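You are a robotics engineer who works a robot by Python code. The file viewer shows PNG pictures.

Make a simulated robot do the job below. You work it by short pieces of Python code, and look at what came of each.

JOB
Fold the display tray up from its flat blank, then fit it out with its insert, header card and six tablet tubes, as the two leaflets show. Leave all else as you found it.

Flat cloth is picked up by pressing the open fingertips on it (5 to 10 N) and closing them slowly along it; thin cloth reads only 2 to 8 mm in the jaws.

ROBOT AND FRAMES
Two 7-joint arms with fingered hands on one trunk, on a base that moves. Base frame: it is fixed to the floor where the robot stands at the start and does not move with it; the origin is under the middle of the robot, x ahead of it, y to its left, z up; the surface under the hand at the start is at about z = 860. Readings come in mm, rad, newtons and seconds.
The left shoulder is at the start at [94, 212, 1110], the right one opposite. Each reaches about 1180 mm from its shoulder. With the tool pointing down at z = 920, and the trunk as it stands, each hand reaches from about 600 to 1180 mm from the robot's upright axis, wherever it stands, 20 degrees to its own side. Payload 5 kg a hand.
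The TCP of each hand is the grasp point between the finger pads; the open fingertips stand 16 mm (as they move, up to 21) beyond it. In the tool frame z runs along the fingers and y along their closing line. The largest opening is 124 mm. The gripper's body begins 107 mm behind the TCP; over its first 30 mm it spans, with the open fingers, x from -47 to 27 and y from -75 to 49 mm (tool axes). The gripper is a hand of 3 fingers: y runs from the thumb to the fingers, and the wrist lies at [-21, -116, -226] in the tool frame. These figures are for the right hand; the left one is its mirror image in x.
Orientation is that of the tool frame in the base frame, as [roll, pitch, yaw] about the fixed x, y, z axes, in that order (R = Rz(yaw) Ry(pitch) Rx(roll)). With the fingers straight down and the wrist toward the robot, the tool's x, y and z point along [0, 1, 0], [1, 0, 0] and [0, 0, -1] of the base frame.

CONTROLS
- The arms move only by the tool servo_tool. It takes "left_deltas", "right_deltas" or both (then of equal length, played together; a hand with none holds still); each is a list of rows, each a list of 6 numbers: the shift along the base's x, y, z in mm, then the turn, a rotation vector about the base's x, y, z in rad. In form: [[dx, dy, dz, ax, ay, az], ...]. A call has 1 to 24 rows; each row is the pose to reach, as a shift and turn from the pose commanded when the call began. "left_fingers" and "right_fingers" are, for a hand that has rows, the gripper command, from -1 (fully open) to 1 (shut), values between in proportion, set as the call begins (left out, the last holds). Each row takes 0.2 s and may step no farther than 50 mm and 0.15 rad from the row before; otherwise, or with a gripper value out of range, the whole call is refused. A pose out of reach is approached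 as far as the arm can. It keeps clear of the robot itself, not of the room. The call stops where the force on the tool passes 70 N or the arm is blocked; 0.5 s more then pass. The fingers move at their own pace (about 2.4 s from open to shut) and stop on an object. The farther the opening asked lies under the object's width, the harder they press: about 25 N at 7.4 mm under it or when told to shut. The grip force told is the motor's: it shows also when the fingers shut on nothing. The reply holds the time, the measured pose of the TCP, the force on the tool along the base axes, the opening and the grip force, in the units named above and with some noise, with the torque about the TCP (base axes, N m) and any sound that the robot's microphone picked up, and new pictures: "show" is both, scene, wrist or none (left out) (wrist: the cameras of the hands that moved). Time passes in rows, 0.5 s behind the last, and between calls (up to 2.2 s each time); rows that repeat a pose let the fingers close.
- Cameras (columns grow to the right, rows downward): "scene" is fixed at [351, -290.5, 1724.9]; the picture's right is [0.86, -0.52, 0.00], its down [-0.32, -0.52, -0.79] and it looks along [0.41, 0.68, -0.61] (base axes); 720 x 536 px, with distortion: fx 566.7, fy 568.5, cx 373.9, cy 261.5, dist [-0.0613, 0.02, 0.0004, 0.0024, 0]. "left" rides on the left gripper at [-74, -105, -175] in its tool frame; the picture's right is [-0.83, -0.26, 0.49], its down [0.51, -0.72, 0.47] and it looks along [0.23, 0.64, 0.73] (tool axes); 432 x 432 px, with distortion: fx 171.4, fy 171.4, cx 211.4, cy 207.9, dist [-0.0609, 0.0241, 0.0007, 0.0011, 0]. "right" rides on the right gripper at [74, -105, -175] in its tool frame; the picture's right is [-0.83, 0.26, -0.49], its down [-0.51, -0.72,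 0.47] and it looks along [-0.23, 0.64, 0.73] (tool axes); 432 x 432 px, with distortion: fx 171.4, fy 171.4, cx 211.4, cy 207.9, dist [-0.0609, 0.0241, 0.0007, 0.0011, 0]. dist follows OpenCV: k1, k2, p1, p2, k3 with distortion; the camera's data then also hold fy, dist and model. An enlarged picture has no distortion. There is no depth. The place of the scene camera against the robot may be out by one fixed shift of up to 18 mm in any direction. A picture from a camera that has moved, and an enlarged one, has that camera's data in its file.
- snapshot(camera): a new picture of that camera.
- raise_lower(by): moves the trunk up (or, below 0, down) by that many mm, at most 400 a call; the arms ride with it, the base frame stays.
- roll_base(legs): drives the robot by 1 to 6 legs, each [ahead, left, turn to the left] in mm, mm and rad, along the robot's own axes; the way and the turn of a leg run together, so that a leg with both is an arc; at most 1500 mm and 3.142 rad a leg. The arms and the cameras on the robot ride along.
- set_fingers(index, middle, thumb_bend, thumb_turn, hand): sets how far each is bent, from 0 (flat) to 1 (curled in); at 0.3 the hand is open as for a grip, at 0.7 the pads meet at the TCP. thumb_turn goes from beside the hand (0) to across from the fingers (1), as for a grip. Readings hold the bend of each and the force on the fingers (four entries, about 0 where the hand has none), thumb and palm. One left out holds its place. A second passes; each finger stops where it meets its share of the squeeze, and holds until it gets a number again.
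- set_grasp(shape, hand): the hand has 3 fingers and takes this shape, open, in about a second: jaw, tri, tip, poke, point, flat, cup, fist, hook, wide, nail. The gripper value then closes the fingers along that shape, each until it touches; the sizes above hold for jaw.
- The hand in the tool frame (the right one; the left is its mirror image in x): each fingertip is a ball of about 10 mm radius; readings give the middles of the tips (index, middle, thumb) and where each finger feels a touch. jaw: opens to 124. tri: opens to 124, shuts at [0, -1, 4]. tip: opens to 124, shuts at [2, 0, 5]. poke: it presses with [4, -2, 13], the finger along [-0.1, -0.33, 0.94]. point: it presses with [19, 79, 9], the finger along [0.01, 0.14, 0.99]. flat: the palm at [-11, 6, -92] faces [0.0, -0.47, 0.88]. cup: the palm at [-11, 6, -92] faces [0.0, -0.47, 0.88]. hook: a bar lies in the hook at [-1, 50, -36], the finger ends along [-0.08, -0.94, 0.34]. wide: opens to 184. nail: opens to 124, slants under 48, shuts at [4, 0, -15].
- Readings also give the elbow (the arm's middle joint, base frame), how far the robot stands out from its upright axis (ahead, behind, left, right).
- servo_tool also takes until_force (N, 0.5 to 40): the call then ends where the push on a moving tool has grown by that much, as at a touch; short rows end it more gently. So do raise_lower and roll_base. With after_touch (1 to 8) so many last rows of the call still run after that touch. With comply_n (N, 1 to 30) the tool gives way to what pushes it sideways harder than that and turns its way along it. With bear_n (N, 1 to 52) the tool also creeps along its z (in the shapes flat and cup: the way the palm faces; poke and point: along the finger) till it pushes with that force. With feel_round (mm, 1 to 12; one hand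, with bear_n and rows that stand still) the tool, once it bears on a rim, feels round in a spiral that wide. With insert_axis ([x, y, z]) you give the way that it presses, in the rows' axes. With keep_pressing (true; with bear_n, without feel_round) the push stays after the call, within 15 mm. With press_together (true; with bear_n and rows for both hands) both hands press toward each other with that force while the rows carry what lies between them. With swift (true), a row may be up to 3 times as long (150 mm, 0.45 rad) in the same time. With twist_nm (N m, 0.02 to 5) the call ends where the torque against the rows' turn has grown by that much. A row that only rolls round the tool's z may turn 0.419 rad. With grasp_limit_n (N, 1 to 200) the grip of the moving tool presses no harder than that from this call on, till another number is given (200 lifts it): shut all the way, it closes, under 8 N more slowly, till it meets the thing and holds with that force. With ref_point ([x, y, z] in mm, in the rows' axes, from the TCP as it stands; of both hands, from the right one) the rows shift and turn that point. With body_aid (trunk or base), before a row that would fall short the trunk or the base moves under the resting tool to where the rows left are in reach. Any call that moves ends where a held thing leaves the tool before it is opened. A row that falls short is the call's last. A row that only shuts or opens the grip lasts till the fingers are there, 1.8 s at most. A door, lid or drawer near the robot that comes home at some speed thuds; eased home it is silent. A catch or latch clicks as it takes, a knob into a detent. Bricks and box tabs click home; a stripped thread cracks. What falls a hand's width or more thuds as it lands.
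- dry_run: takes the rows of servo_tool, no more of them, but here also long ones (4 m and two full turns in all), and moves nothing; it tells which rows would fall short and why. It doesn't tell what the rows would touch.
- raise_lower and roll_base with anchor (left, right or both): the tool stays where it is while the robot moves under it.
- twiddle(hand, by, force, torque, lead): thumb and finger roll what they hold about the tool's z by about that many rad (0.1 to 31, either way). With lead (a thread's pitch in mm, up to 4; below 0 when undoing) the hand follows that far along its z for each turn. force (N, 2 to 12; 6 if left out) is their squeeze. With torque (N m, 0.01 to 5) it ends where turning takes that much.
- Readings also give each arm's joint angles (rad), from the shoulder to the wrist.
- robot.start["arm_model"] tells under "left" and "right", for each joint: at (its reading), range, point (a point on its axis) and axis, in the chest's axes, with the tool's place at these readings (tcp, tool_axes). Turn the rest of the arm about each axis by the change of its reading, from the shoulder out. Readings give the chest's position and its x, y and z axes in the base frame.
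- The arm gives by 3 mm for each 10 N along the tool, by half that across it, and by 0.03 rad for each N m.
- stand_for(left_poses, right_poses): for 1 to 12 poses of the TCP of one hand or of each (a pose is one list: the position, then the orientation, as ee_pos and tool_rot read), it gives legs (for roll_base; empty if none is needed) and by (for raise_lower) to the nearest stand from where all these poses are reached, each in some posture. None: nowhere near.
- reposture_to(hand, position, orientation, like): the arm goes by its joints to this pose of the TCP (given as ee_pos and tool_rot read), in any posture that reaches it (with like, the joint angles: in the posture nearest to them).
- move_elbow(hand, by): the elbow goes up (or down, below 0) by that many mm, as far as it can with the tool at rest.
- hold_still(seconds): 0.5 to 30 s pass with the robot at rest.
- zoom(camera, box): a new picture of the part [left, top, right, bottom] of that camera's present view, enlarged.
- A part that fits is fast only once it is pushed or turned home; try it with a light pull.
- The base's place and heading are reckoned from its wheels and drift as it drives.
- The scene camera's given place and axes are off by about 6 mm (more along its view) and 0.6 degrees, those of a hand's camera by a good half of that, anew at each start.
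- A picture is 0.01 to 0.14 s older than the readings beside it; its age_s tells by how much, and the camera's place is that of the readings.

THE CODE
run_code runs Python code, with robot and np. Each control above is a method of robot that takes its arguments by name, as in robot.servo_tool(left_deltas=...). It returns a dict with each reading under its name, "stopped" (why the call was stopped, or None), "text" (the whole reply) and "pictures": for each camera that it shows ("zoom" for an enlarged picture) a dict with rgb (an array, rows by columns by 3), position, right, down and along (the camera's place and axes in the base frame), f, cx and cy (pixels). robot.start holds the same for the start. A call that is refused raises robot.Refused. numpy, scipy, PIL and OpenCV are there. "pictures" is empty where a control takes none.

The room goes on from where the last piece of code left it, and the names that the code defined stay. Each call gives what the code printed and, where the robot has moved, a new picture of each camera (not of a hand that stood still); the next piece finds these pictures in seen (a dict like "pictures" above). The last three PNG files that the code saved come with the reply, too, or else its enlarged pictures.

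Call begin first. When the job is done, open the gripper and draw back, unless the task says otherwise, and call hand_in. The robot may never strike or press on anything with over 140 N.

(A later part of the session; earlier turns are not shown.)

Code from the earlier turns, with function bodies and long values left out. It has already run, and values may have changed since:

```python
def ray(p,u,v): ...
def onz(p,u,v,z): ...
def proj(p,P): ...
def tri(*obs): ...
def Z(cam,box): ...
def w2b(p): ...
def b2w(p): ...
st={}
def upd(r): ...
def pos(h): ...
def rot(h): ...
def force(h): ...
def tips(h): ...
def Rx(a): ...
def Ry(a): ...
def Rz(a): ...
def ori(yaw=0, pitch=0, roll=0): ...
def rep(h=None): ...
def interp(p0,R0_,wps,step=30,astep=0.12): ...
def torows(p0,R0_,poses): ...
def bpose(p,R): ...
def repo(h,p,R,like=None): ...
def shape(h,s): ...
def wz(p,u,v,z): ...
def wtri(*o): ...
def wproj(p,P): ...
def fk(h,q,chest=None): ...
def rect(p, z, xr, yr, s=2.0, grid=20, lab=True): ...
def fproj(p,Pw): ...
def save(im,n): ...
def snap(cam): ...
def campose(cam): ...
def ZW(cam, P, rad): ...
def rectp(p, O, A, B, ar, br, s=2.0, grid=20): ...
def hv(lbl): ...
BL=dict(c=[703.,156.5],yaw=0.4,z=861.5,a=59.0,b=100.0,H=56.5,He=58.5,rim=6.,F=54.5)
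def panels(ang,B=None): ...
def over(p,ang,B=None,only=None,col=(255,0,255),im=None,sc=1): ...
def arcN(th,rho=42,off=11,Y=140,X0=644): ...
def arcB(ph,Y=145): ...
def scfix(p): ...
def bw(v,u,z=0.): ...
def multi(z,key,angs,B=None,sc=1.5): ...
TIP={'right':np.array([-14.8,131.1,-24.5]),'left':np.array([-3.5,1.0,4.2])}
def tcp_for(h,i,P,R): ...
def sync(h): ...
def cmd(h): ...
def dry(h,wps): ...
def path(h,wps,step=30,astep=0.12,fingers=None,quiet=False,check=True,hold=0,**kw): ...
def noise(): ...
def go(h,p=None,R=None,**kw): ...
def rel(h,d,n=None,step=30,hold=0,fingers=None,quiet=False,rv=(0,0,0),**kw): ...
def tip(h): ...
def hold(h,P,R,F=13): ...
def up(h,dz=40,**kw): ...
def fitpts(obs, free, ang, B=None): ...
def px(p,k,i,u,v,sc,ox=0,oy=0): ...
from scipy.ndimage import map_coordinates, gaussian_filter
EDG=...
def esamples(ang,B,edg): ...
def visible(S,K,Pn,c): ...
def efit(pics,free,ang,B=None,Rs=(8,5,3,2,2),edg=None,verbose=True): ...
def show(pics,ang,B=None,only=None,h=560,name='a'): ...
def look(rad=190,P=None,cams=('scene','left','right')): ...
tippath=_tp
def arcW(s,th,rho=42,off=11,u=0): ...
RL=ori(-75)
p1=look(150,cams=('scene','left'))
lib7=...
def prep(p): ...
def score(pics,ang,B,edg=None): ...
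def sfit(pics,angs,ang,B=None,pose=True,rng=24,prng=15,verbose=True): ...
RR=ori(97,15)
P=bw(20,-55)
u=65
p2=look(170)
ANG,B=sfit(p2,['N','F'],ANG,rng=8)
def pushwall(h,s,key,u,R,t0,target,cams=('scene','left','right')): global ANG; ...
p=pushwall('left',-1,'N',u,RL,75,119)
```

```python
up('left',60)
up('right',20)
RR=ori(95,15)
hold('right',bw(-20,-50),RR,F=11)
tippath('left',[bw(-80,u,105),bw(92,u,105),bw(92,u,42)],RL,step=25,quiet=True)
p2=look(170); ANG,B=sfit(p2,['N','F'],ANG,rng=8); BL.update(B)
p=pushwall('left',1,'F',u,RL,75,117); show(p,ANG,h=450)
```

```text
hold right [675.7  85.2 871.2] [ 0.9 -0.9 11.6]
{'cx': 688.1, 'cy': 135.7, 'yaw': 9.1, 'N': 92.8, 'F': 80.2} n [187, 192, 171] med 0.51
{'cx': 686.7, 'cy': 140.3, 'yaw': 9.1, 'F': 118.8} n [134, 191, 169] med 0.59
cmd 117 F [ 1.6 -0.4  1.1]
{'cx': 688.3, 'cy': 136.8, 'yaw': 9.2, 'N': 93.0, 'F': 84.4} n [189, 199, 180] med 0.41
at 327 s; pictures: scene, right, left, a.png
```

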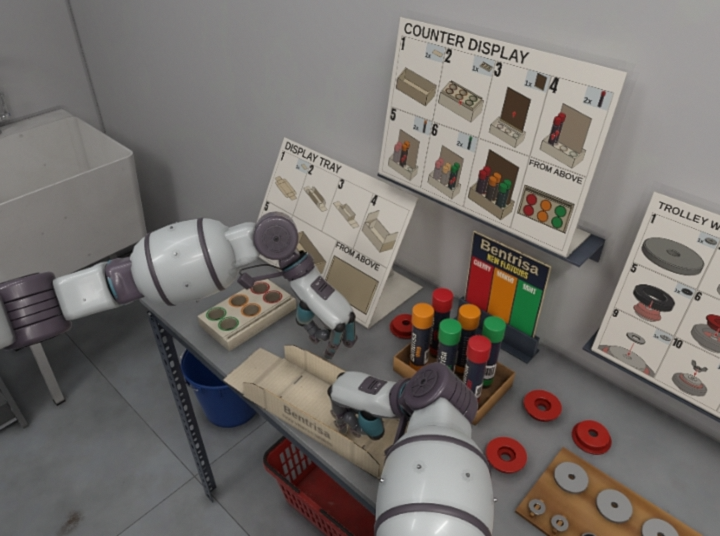

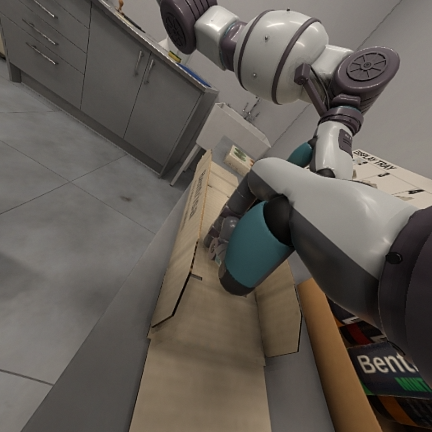

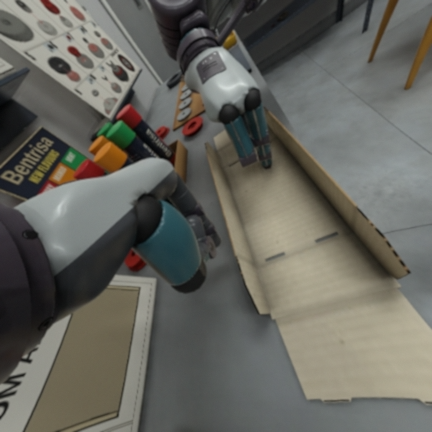

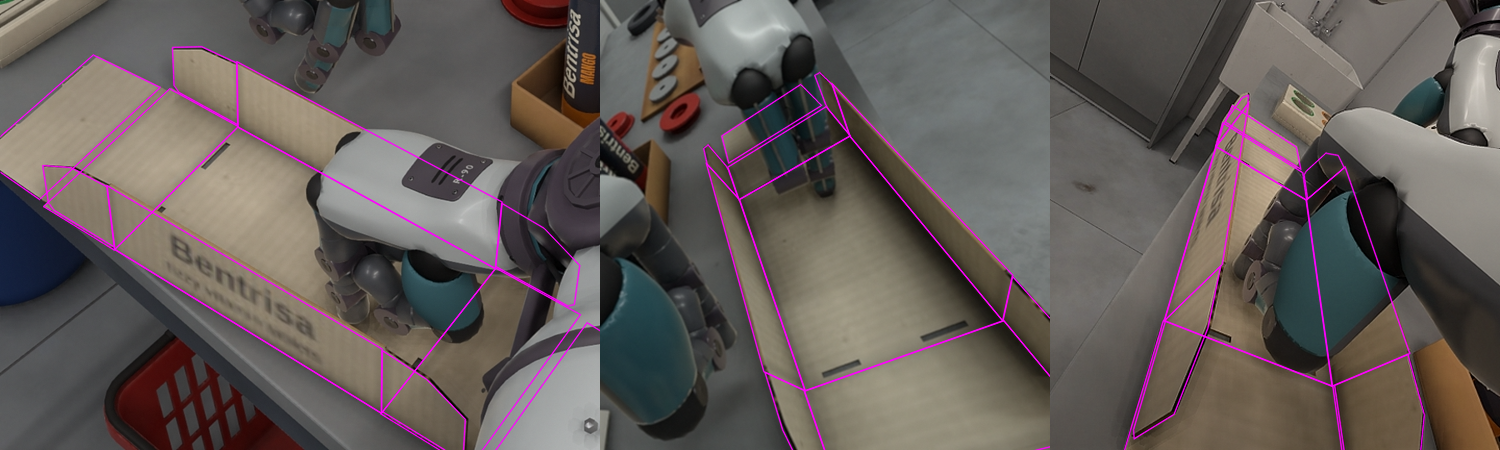

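```python
p=pushwall('left',1,'F',u,RL,80,123.5)
tippath('left',[bw(90,u,105),bw(-25,u+10,105),bw(-25,u+10,42)],RL,step=25,quiet=True)
uu=u+10
tippath('left',[arcW(-1,t,off=-11,u=uu) for t in (92,85,78,72)],RL,step=3,quiet=True)
p1=look(150); sfit(p1,['N'],{**ANG,'N':76},rng=10,prng=4)
tippath('left',[arcW(-1,t,off=-11,u=uu) for t in (80,90)]+[bw(-25,uu,42)],RL,step=4,quiet=True)
p=look(170); ANG,B=sfit(p,['N','F'],ANG,rng=8,prng=4); BL.update(B)
```

```text
{'cx': 687.7, 'cy': 138.9, 'yaw': 9.3, 'F': 120.9} n [150, 184, 167] med 0.53
cmd 123.5 F [ 2.1 -0.1  0.4]
{'cx': 687.9, 'cy': 136.8, 'yaw': 9.3, 'F': 123.2} n [176, 184, 161] med 0.4
cmd 126.11700755608527 F [2.8 1.3 0.9]
{'cx': 686.7, 'cy': 130.2, 'yaw': 9.2, 'N': 93.1, 'F': 89.0} n [180, 199, 158] med 0.49
{'cx': 688.3, 'cy': 137.4, 'yaw': 9.7, 'N': 71.5} n [124, 132, 145] med 0.51
{'cx': 687.8, 'cy': 129.8, 'yaw': 9.9, 'N': 80.3, 'F': 87.1} n [127, 149, 170] med 0.51
at 346 s; pictures: scene, left, 377_zoom.png, 378_zoom.png, 379_zoom.png
```

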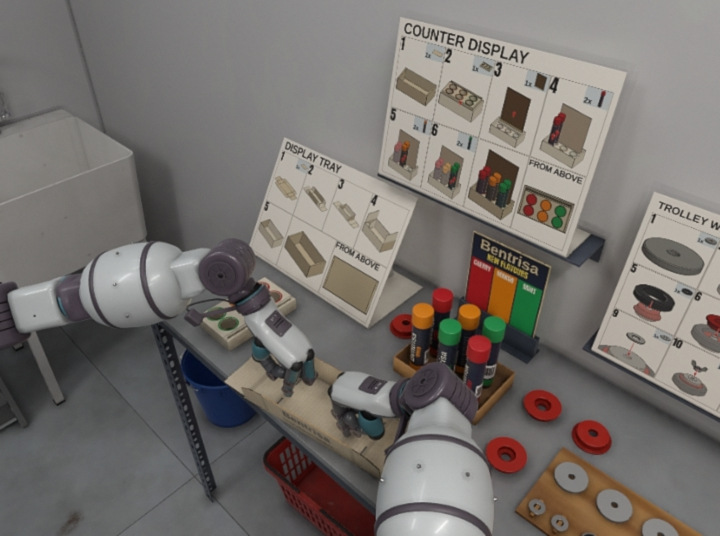

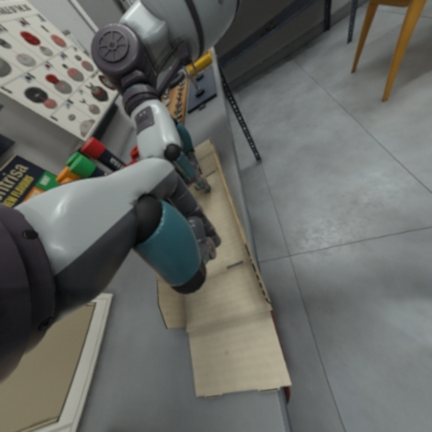

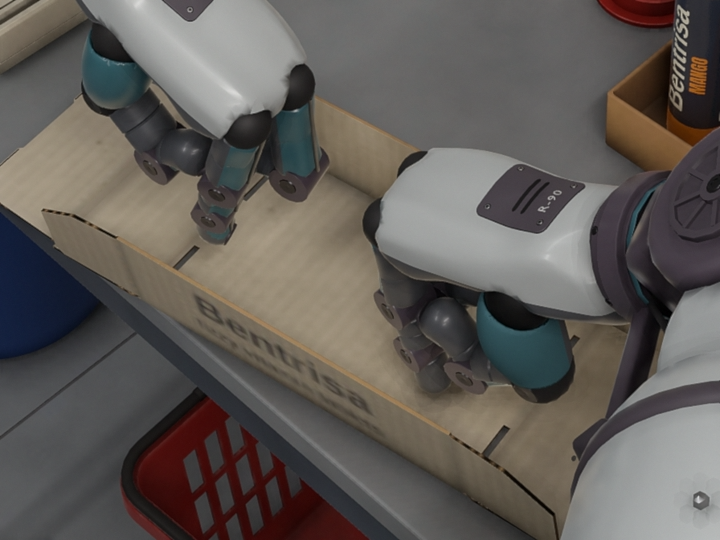

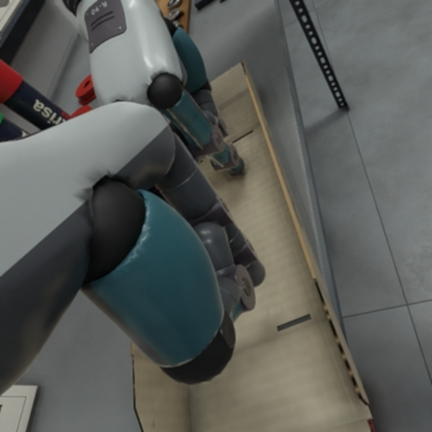

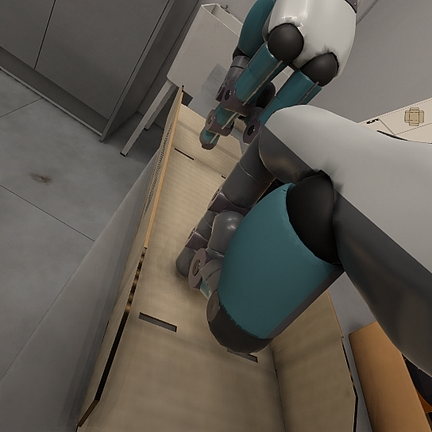

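```python
_pan=panels
def panels(ang,B=None):
    B=B or BL;out=_pan(ang,B);Rb=B.get('R',Rz(B['yaw']));O=np.array([*B['c'],B['z']])
    for i,(s,e) in enumerate([(1,1),(-1,1),(1,-1),(-1,-1)]):
        out['s%d'%i]=O+np.array([[s*18.7,e*94.6,.8],[s*43,e*94.6,.8],[s*43,e*98,.8],[s*18.7,e*98,.8]])@Rb.T
    return out
for i in range(4): EDG['s%d'%i]=[(0,1),(2,3)]
def arcE(s,e,al,rho=38,off=11,z=34):
    t=np.radians(al); return bw(s*(58-rho*np.sin(t)+off*np.cos(t)),e*(99+rho*np.cos(t)+off*np.sin(t)),z)
up('left',65)
RL=ori(-78,12)
tippath('left',[bw(60,137,110),bw(88,137,105),bw(88,137,34)],RL,step=25,quiet=True)
p=look(170); ANG,B=sfit(p,['N','F'],ANG,rng=8,prng=10); BL.update(B)
def pushear(h,s,e,R,target,a0=-8):
    global ANG
    key=('F' if s>0 else 'N')+('L' if e>0 else 'R')
    tippath(h,[arcE(s,e,t) for t in np.arange(a0,target,10)]+[arcE(s,e,target)],R,step=3.5,quiet=True); print('F',force(h),st[h+'_finger forces'][:3])
    upd(robot.hold_still(seconds=1))
    p1=look(100,bw(s*20,e*100,30)); a,B=sfit(p1,[key,key[0]],{**ANG,key:target-4},rng=16,prng=4)
    tippath(h,[arcE(s,e,t) for t in np.arange(target-10,65,-10)]+[arcE(s,e,70)+bw(0,e*12)-bw(0,0)],R,step=5,quiet=True)
    up(h,65)
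    p=look(120,bw(s*10,e*80,30)); ANG,B=sfit(p,[key,key[0]],{**ANG,key:86},rng=20,prng=5); BL.update(B); return p1,a,p
p1,a,p=pushear('left',1,1,RL,118); show(p1,a,h=400,name='a'); show(p,ANG,h=400,name='b')
```

```text
{'cx': 687.7, 'cy': 131.0, 'yaw': 9.5, 'N': 81.2, 'F': 88.3} n [223, 286, 205] med 0.57
F [2.2 1.5 0.1] [3.5, 0.0, 0.0]
{'cx': 687.8, 'cy': 134.1, 'yaw': 9.6, 'FL': 120.9, 'F': 91.9} n [24, 64, 41] med 0.57
{'cx': 680.5, 'cy': 128.9, 'yaw': 9.9, 'FL': 77.4, 'F': 109.3} n [17, 89, 66] med 0.57
at 362 s; pictures: scene, left, a.png, b.png
```

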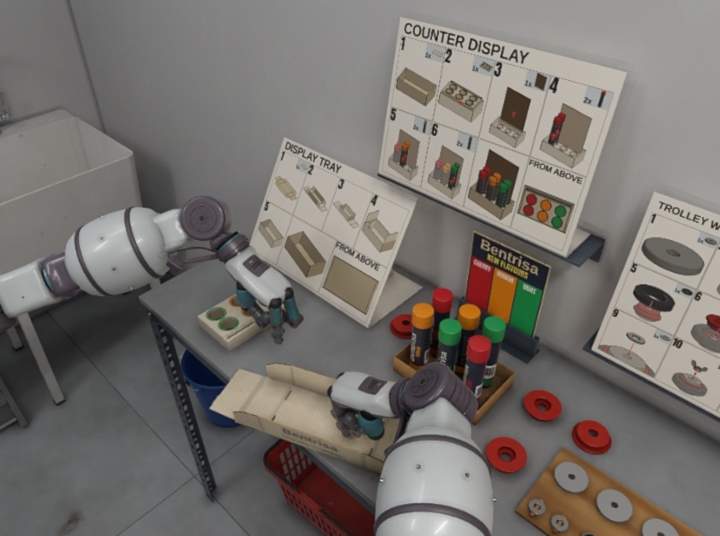

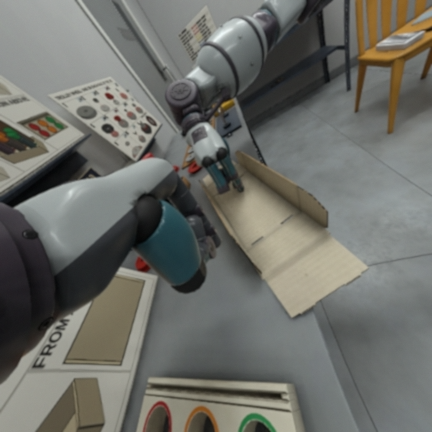

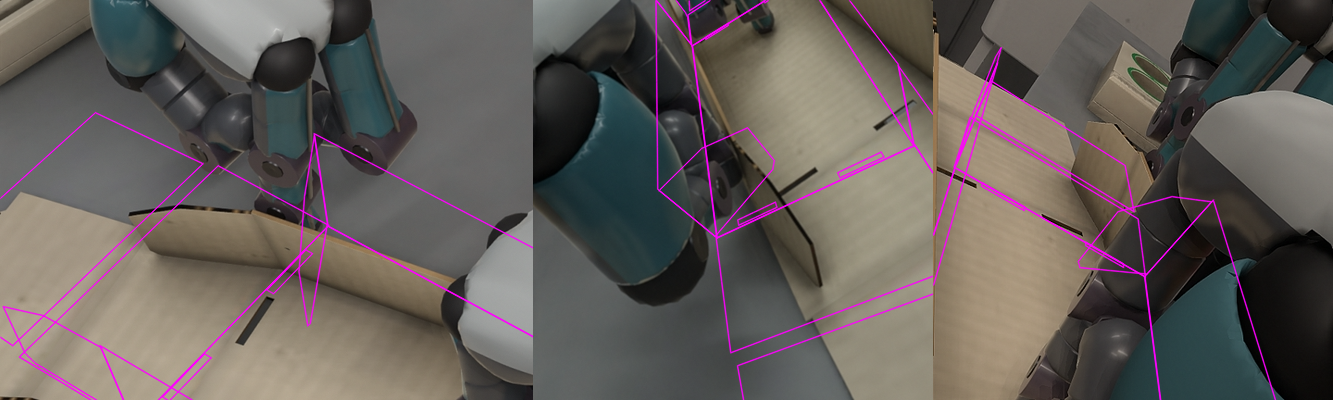

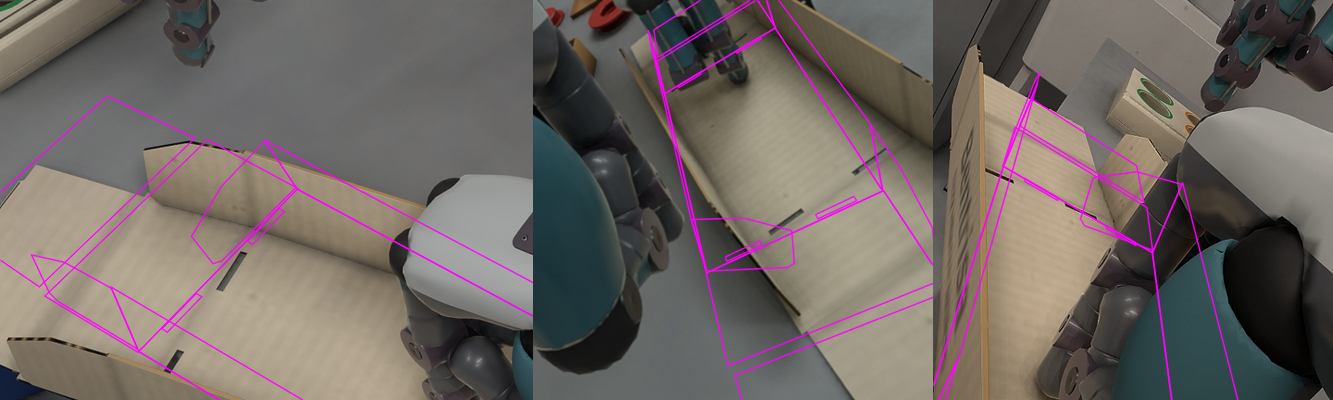

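```python
up('right',90)
go('right',[660,-70,985],ori(25),quiet=True)
go('left',[690,330,985],ori(-35),quiet=True)
BL.update(c=[679,128],yaw=20); ANG={'N':81,'F':90,'FL':5}
p=look(200); ANG,B=sfit(p,['N','F','FL'],ANG,rng=14,prng=15); BL.update(B); show(p,ANG,h=450)
```

```text
{'cx': 671.5, 'cy': 120.1, 'yaw': 21.6, 'N': 80.9, 'F': 88.8, 'FL': 5.5} n [211, 296, 262] med 0.52
at 369 s; pictures: scene, right, left, a.png
```

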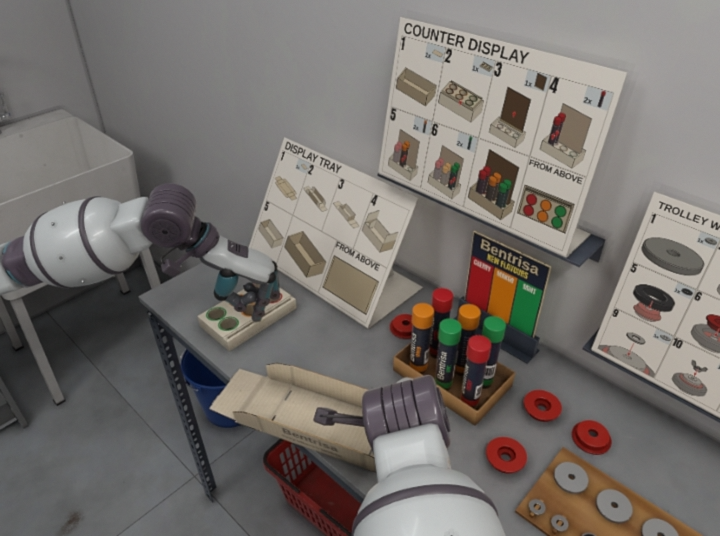

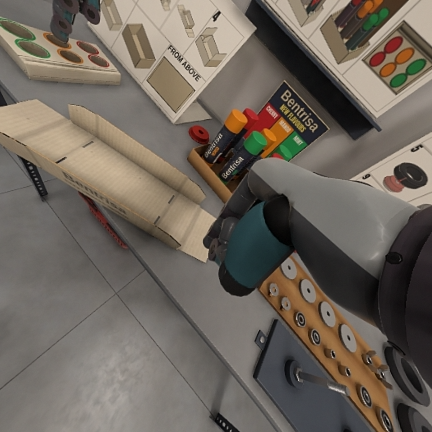

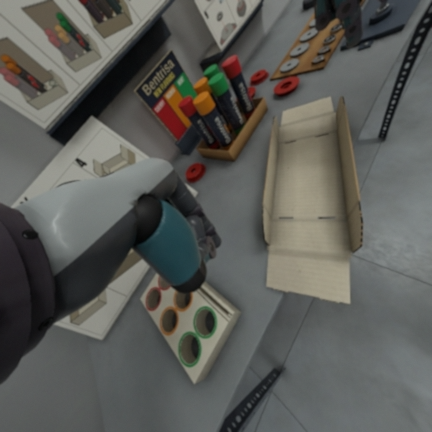

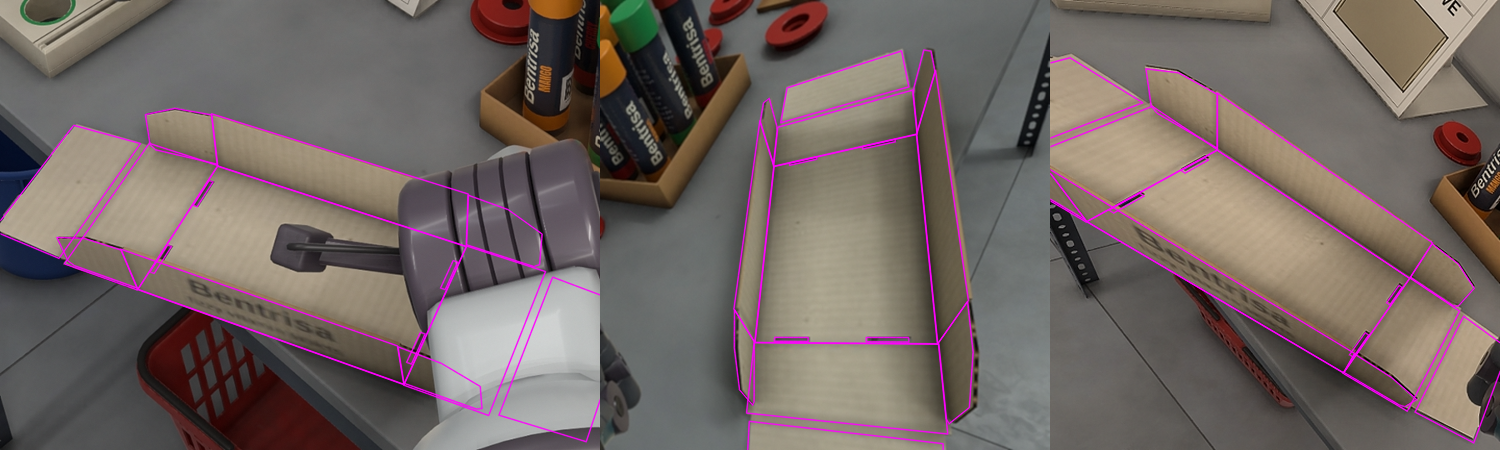

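```python
def pinch(h,s,u,z=31,lean=0,opening=0.35,F=14):
    R=ori(BL['yaw']); key='F' if s>0 else 'N'
    v=s*(58.5+z*np.cos(np.radians(ANG[key])))
    P=bw(v,u,z)
    path(h,[(P+[0,0,max(70,cmd(h)[0][2]-P[2])],R)],fingers=opening,quiet=True,hold=2)
    path(h,[(P+[0,0,45],R),(P,R)],step=15,quiet=True,until_force=5)
    if st['stopped']: print('touched',pos(h)); return
    rel(h,[0,0,0],n=3,fingers=1,grasp_limit_n=F); print(st[h+'_fingertips'])
def slide(h,c,yaw,step=6,dz=0):
    p0,Q0=cmd(h);c0=np.array([*BL['c'],0]);c1=np.array([*c,0]);n=max(1,int(max(np.linalg.norm(c1-c0)/step,abs(yaw-BL['yaw'])/1.5)))
    w=[]
    for i in range(1,n+1):
        Q=Rz((yaw-BL['yaw'])*i/n);w.append((c0+(c1-c0)*i/n+Q@(p0-c0)+[0,0,dz],Q@Q0))
    path(h,w,step=20); BL.update(c=list(c),yaw=yaw)
shape('right','jaw')
pinch('right',1,-30)
slide('right',[688,135],4)
p=look(200); ANG,B=sfit(p,['N','F','FL'],ANG,rng=10,prng=10); BL.update(B); show(p,ANG,h=450)
```

```text
right pos [737.7 113.5 892. ] z [-0.0, -0.0, -1.0] y [0.93, 0.37, -0.0] F [ 1.  -0.4  0.2] w 0.0 g 13.7 ff [8.4, 4.7, 0.0, 0.1, 12.9, 0.1]
[[7.3, 5.4, 5.6], [-15.6, 3.5, 4.9], [0.3, -12.6, 3.0]]
right pos [749.1 108.1 892.7] z [0.0, 0.0, -1.0] y [1.0, 0.07, 0.0] F [-0.3  0.6  0. ] w 0.0 g 14.0 ff [8.7, 4.9, 0.1, 0.0, 13.9, 0.1]
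{'cx': 685.6, 'cy': 135.0, 'yaw': 2.5, 'N': 79.3, 'F': 83.4, 'FL': 3.5} n [117, 308, 268] med 0.39
at 382 s; pictures: scene, right, a.png
```

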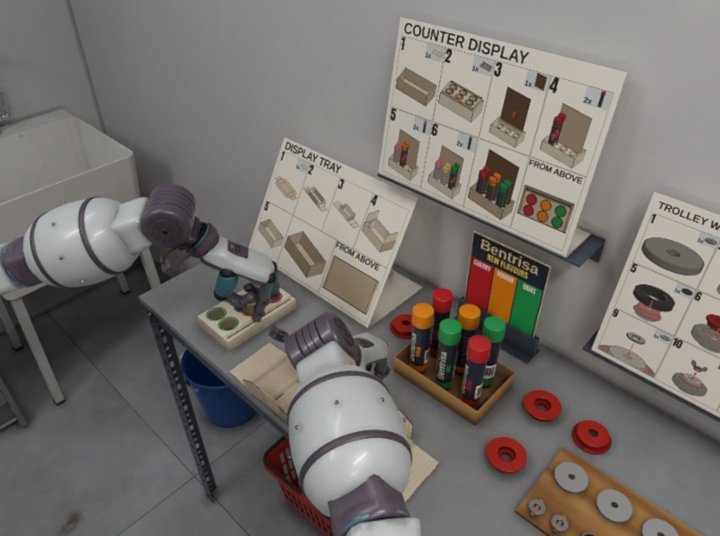

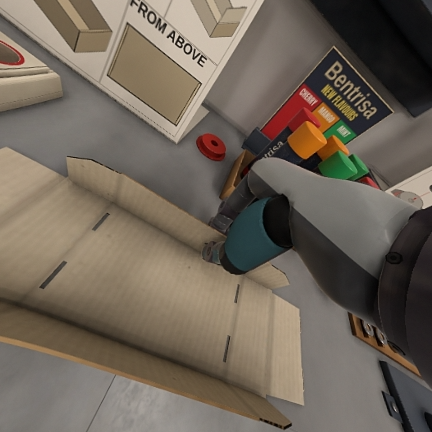

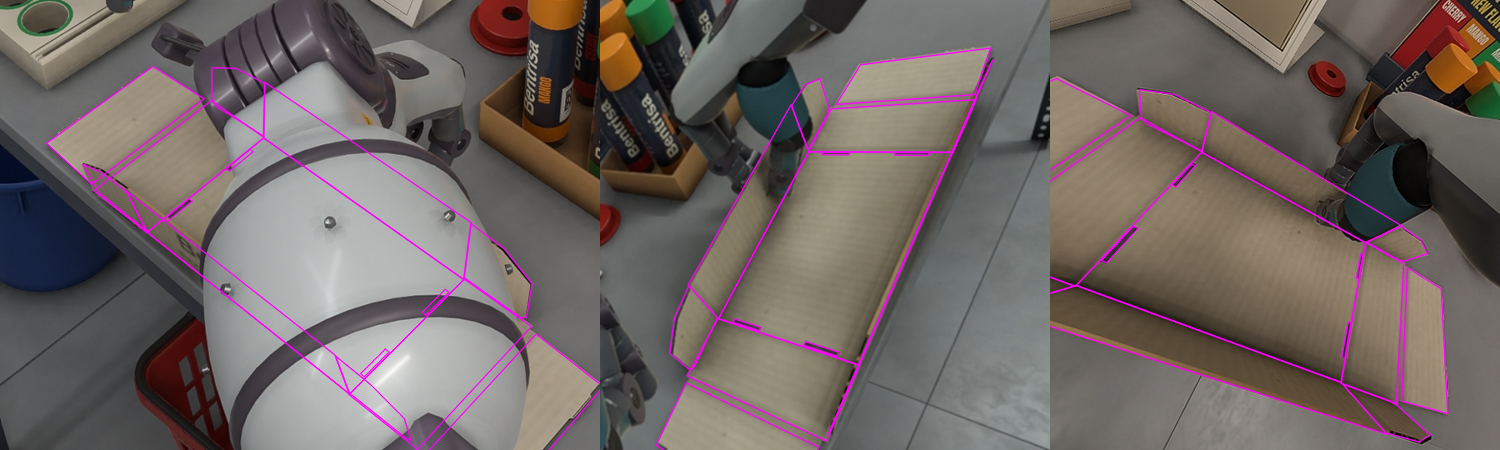

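```python
rel('right',[0,0,0],n=2,fingers=1,grasp_limit_n=25,quiet=True)
rel('right',[0,0,-1.5],n=2)
def arcE(s,e,al,rho=40,off=11,z=22):
    t=np.radians(al); return bw(s*(58+z*np.cos(np.radians(ANG['F' if s>0 else 'N']))-rho*np.sin(t)+off*np.cos(t)),e*(99+rho*np.cos(t)+off*np.sin(t)),z)
RL=ori(-85,12)
tippath('left',[bw(90,150,110),bw(90,138,80),bw(90,138,22)],RL,step=25,quiet=True)
for a0,a1 in ((-10,20),(20,50)):
    tippath('left',[arcE(1,1,t) for t in np.arange(a0,a1+1,10)],RL,step=3.5); 
p1=look(140,bw(20,80,30)); a,B=sfit(p1,['FL','F'],{**ANG,'FL':45},rng=24,prng=8); show(p1,a,B,h=400)
```

```text
right pos [749.5 107.9 892.4] z [0.0, 0.0, -1.0] y [1.0, 0.07, 0.0] F [-0.1 -0.7  2. ] w 0.0 g 24.8 ff [17.1, 9.5, 0.0, 0.0, 27.4, 0.0]
left pos [738.3 280.5 887.7] z [0.02, -0.21, -0.98] y [0.08, -0.97, 0.21] F [ 0.2  0.3 -0.1] w 0.1 g 0.1 ff [0.6, 0.0, 0.0, 0.0, 0.1, 0.1]
left pos [718.4 271.4 886.9] z [0.02, -0.21, -0.98] y [0.08, -0.97, 0.21] F [ 0.5 -0.4  0.5] w 0.1 g 0.0 ff [1.1, 0.1, 0.1, 0.0, 0.0, 0.0]
{'cx': 682.5, 'cy': 129.5, 'yaw': 7.8, 'FL': 53.8, 'F': 84.0} n [98, 260, 137] med 0.36
at 393 s; pictures: scene, left, a.png
```

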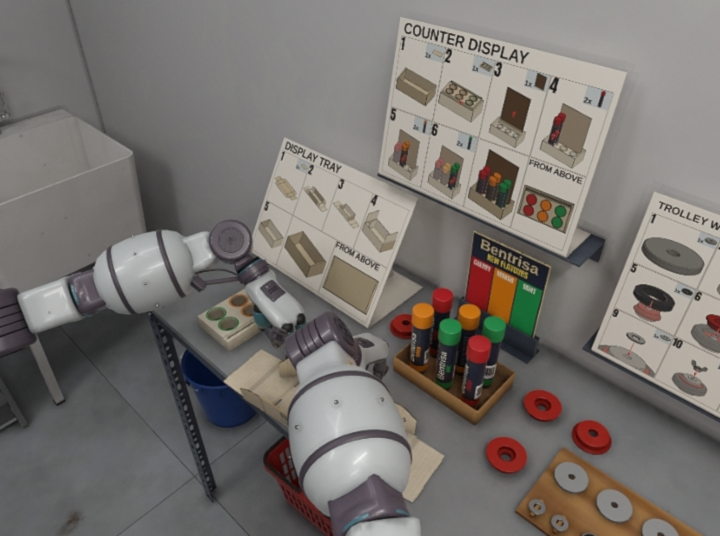

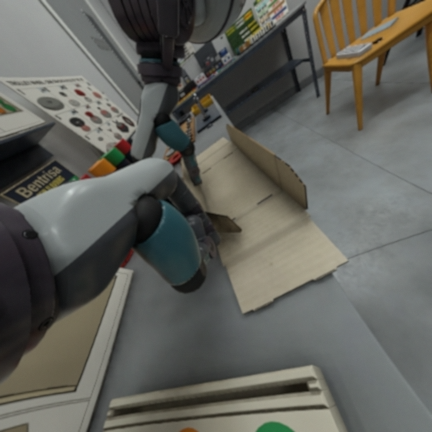

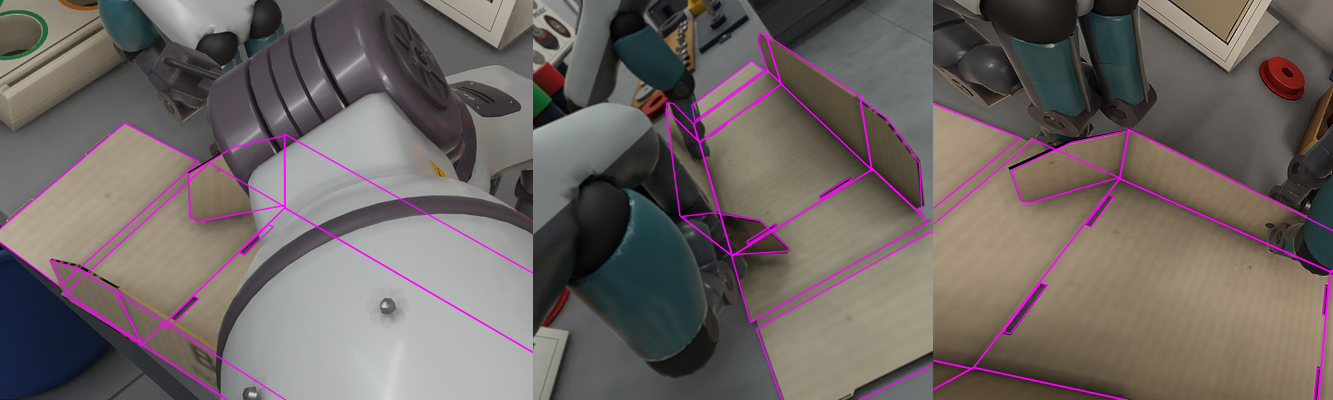

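```python
BL.update(B); ANG=a
def toB(P): return Rz(BL['yaw']).T@(np.array(P)-np.array([*BL['c'],861.]))
q=toB(tips('left')[0]); print(q)
t=np.radians(ANG['FL']); d=q[:2]-np.array([60.3,99]); print('rho',d@[-np.sin(t),np.cos(t)],'off',d@[np.cos(t),np.sin(t)])
tippath('left',[arcE(1,1,t,rho=r_) for t,r_ in ((60,33),(70,35),(80,36),(90,37),(100,38),(110,38),(114,38))],RL,step=3.5)
p1=look(140,bw(20,80,30)); a,B=sfit(p1,['FL','F'],{**ANG,'FL':112},rng=24,prng=8); show(p1,a,B,h=400)
```

```text
[ 50.4 134.5  22.9]
rho 28.993720601879147 off 22.741878508516894
left pos [693.1 226.5 887.4] z [0.02, -0.21, -0.98] y [0.08, -0.97, 0.21] F [-0.3  0.1 -0.1] w 0.1 g 0.1 ff [0.6, 0.0, 0.1, 0.0, 0.0, 0.0]
{'cx': 681.9, 'cy': 135.1, 'yaw': 2.9, 'FL': 115.4, 'F': 74.7} n [19, 125, 90] med 0.66
at 397 s; pictures: scene, left, a.png
```

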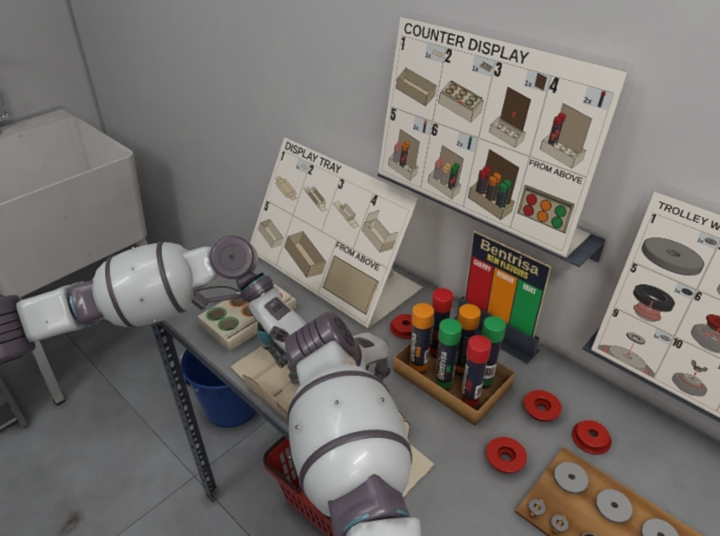

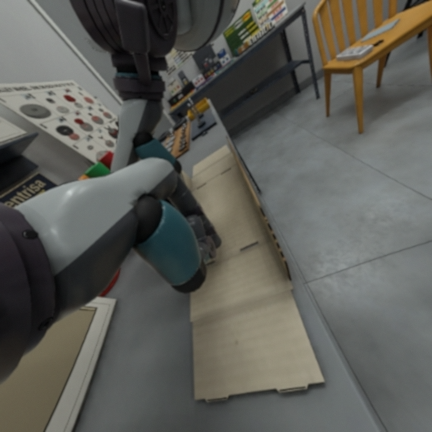

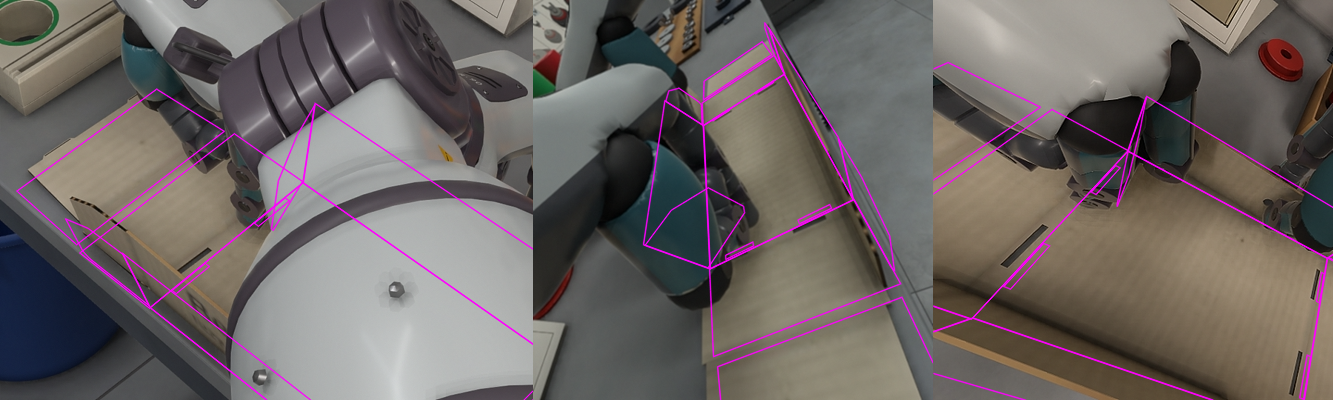

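```python
tippath('left',[arcE(1,1,t,rho=38) for t in (105,95,85,75)]+[bw(25,140,22),bw(25,150,100),bw(25,210,125)],RL,step=8,quiet=True)
go('left',None,ori(-50),quiet=True)
BL.update(c=[686,135],yaw=2)
p=look(170,bw(0,40,20)); ANG,B=sfit(p,['FL','F','N'],{**ANG,'FL':86},rng=30,prng=12); BL.update(B); show(p,ANG,h=400)
```

```text
{'cx': 692.1, 'cy': 141.1, 'yaw': 0.4, 'FL': 82.0, 'F': 87.2, 'N': 79.3} n [88, 225, 177] med 0.52
at 405 s; pictures: scene, left, a.png
```

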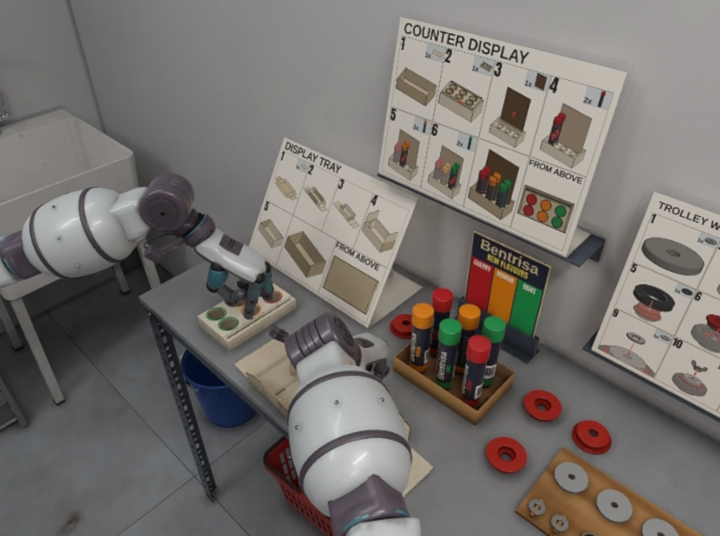

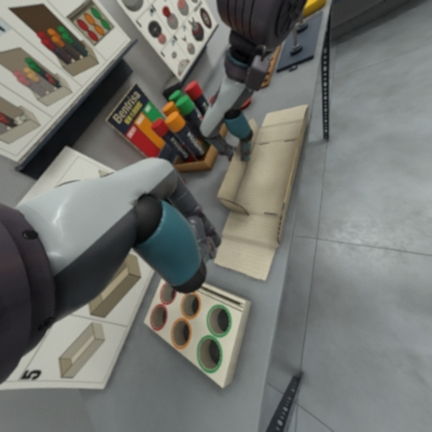

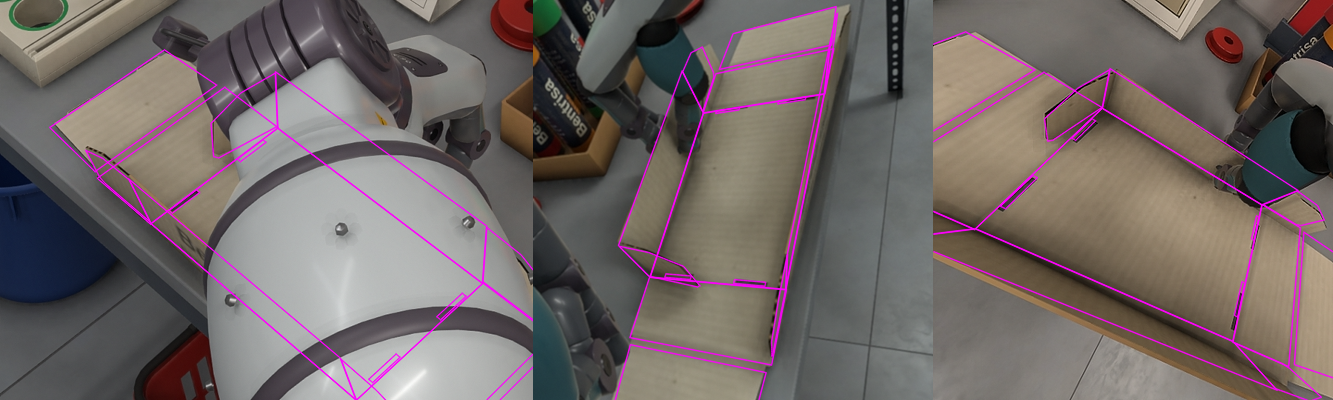

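```python
rel('right',[0,0,0],n=8,bear_n=8,keep_pressing=True)
shape('left','point'); upd(robot.hold_still(seconds=1.0)); print(st['left_fingertips'],st['left_bend'])
TIP['left']=np.array(st['left_fingertips'][0])
RL=ori(-80,20)
tippath('left',[bw(-60,160,130),bw(-90,140,90)],RL,quiet=True)
p=look(170,bw(0,40,20)); ANG,B=sfit(p,['FL','F','N'],ANG,rng=10,prng=8); BL.update(B)
tippath('left',[bw(-90,140,20)],RL,step=15,quiet=True)
tippath('left',[arcE(-1,1,t,z=20) for t in np.arange(-10,61,10)],RL,step=3.5); 
p1=look(140,bw(-20,80,30)); a,B=sfit(p1,['NL','N'],{**ANG,'NL':56},rng=24,prng=8); show(p1,a,B,h=400)
```

```text
right pos [751.  109.5 891. ] z [0.0, 0.0, -1.0] y [1.0, 0.07, 0.0] F [-0.2  0.9  7.3] w 0.0 g 24.9 ff [18.9, 9.7, 0.0, 0.0, 29.7, 0.0]
[[-17.5, 72.7, 2.7], [13.9, -9.3, -69.7], [-23.7, 37.0, -32.1]] [0.28, 1.0, 0.99, 0.86]
{'cx': 697.8, 'cy': 136.6, 'yaw': 1.7, 'FL': 82.3, 'F': 83.9, 'N': 70.7} n [49, 95, 119] med 0.58
left pos [664.1 334.7 858.9] z [0.06, -0.34, -0.94] y [0.16, -0.93, 0.34] F [-0.7 -0.3 -0.6] w 0.1 g 0.1 ff [0.0, 0.0, 0.0, 0.0, 0.0, 0.0]
{'cx': 688.9, 'cy': 131.0, 'yaw': 4.2, 'NL': 65.6, 'N': 72.0} n [42, 172, 88] med 0.61
at 419 s; pictures: scene, left, a.png
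```

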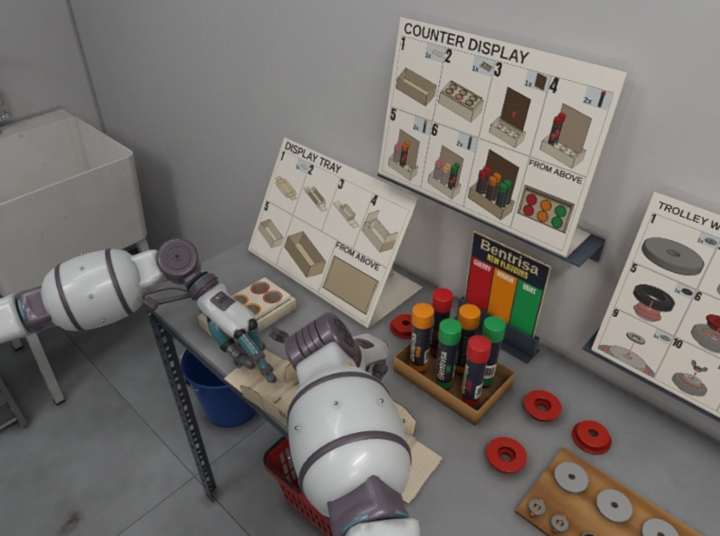

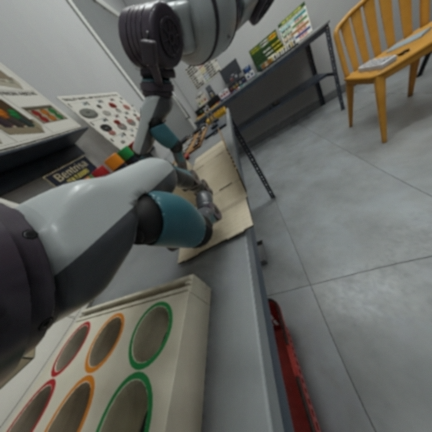

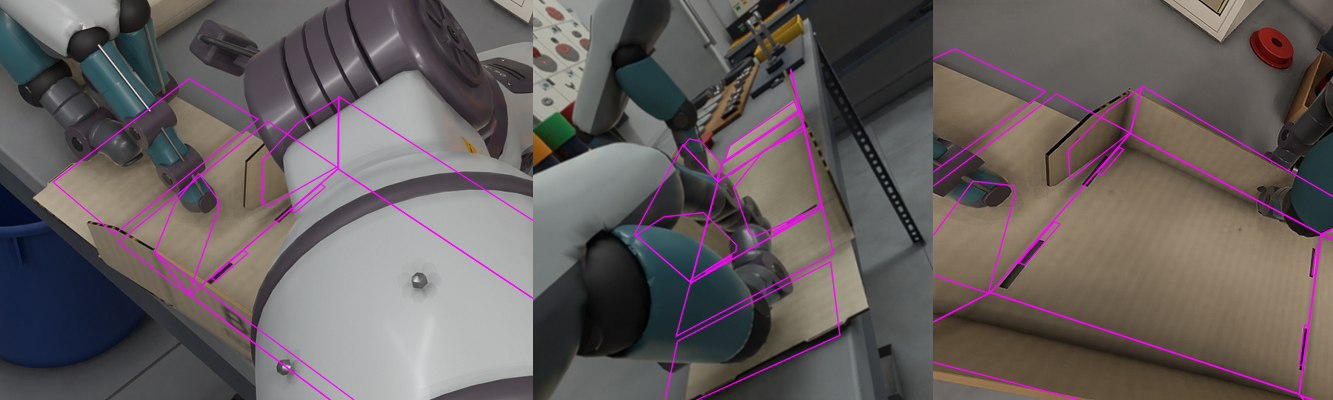

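```python
up('left',90)
go('left',[670,330,975],ori(-35),quiet=True)
BL.update(c=[685,130],yaw=7); ANG.update(N=80,F=85,NL=0)
p=look(170,bw(0,40,20)); ANG,B=sfit(p,['FL','F','N','NL'],ANG,rng=16,prng=12); BL.update(B); show(p,ANG,h=500); rep('right'); print(st['right_fingertips'])
```

```text
{'cx': 682.1, 'cy': 131.9, 'yaw': 6.6, 'FL': 78.7, 'F': 78.2, 'N': 81.3, 'NL': -1.8} n [115, 270, 256] med 0.41
right pos [749.1 106.3 889.7] z [0.0, 0.0, -1.0] y [1.0, 0.07, 0.0] F [ 0.1 -3.8  8.6] w 0.0 g 25.6 ff [16.4, 12.7, 0.0, 0.0, 30.8, 0.1]
[[12.0, 3.8, 5.8], [-13.0, 4.4, 5.9], [3.8, -12.2, 3.2]]
at 422 s; pictures: scene, left, a.png
```

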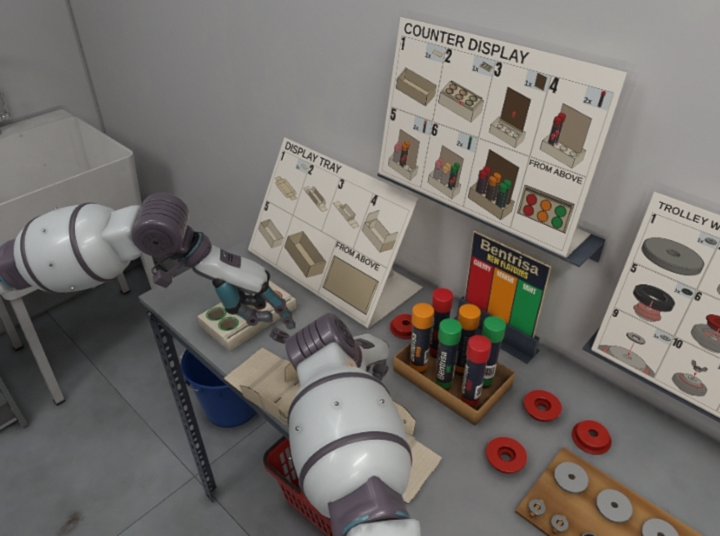

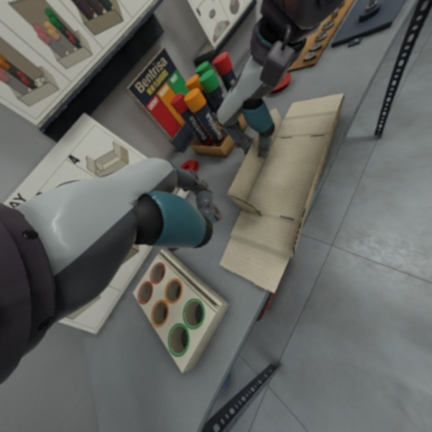

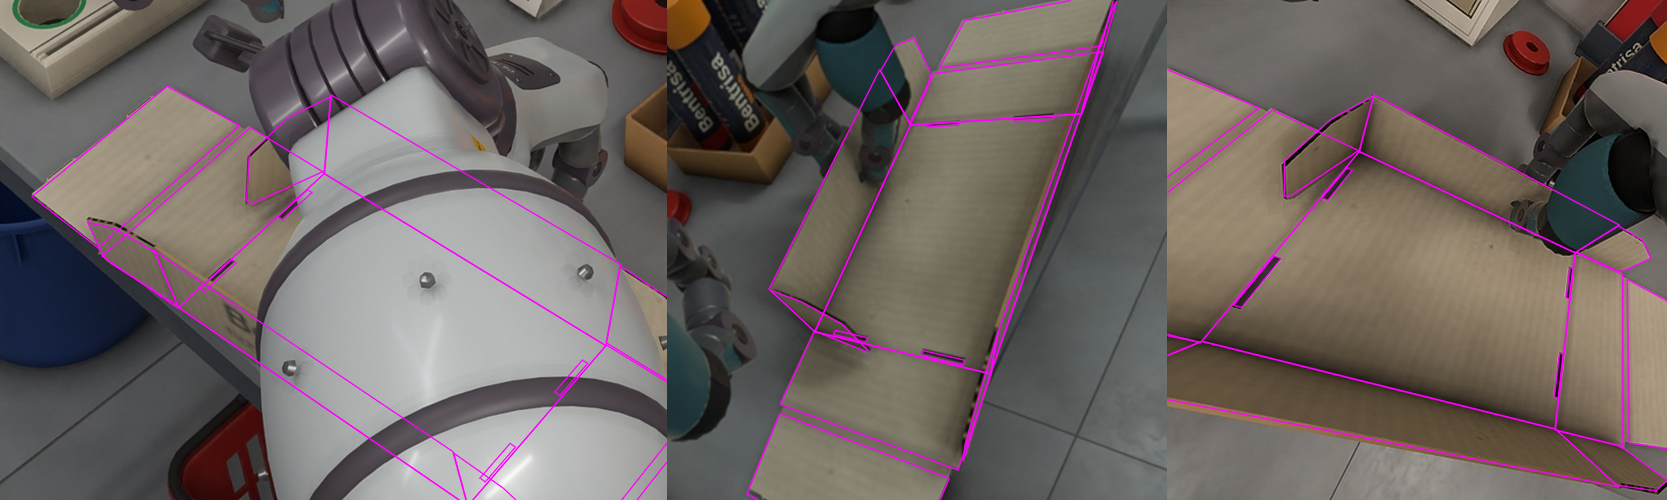

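```python
RL=ori(-70,14)
tippath('left',[bw(-88,140,100),bw(-88,140,20)],RL,step=20,quiet=True)
tippath('left',[arcE(-1,1,t,z=20) for t in np.arange(-10,61,10)],RL,step=3.5); 
p1=look(140,bw(-20,80,30)); a,B=sfit(p1,['NL','N'],{**ANG,'NL':56},rng=16,prng=6); show(p1,a,B,h=450)
```

```text
left pos [627.6 328.3 868.1] z [0.09, -0.23, -0.97] y [0.32, -0.91, 0.25] F [-4.1  4.2 -0.4] w 119.2 g 0.0 ff [8.0, 0.1, 0.0, 0.0, 0.1, 0.1]
{'cx': 680.4, 'cy': 140.5, 'yaw': 5.7, 'NL': 51.3, 'N': 104.2} n [21, 87, 76] med 0.73
at 430 s; pictures: scene, left, a.png
```

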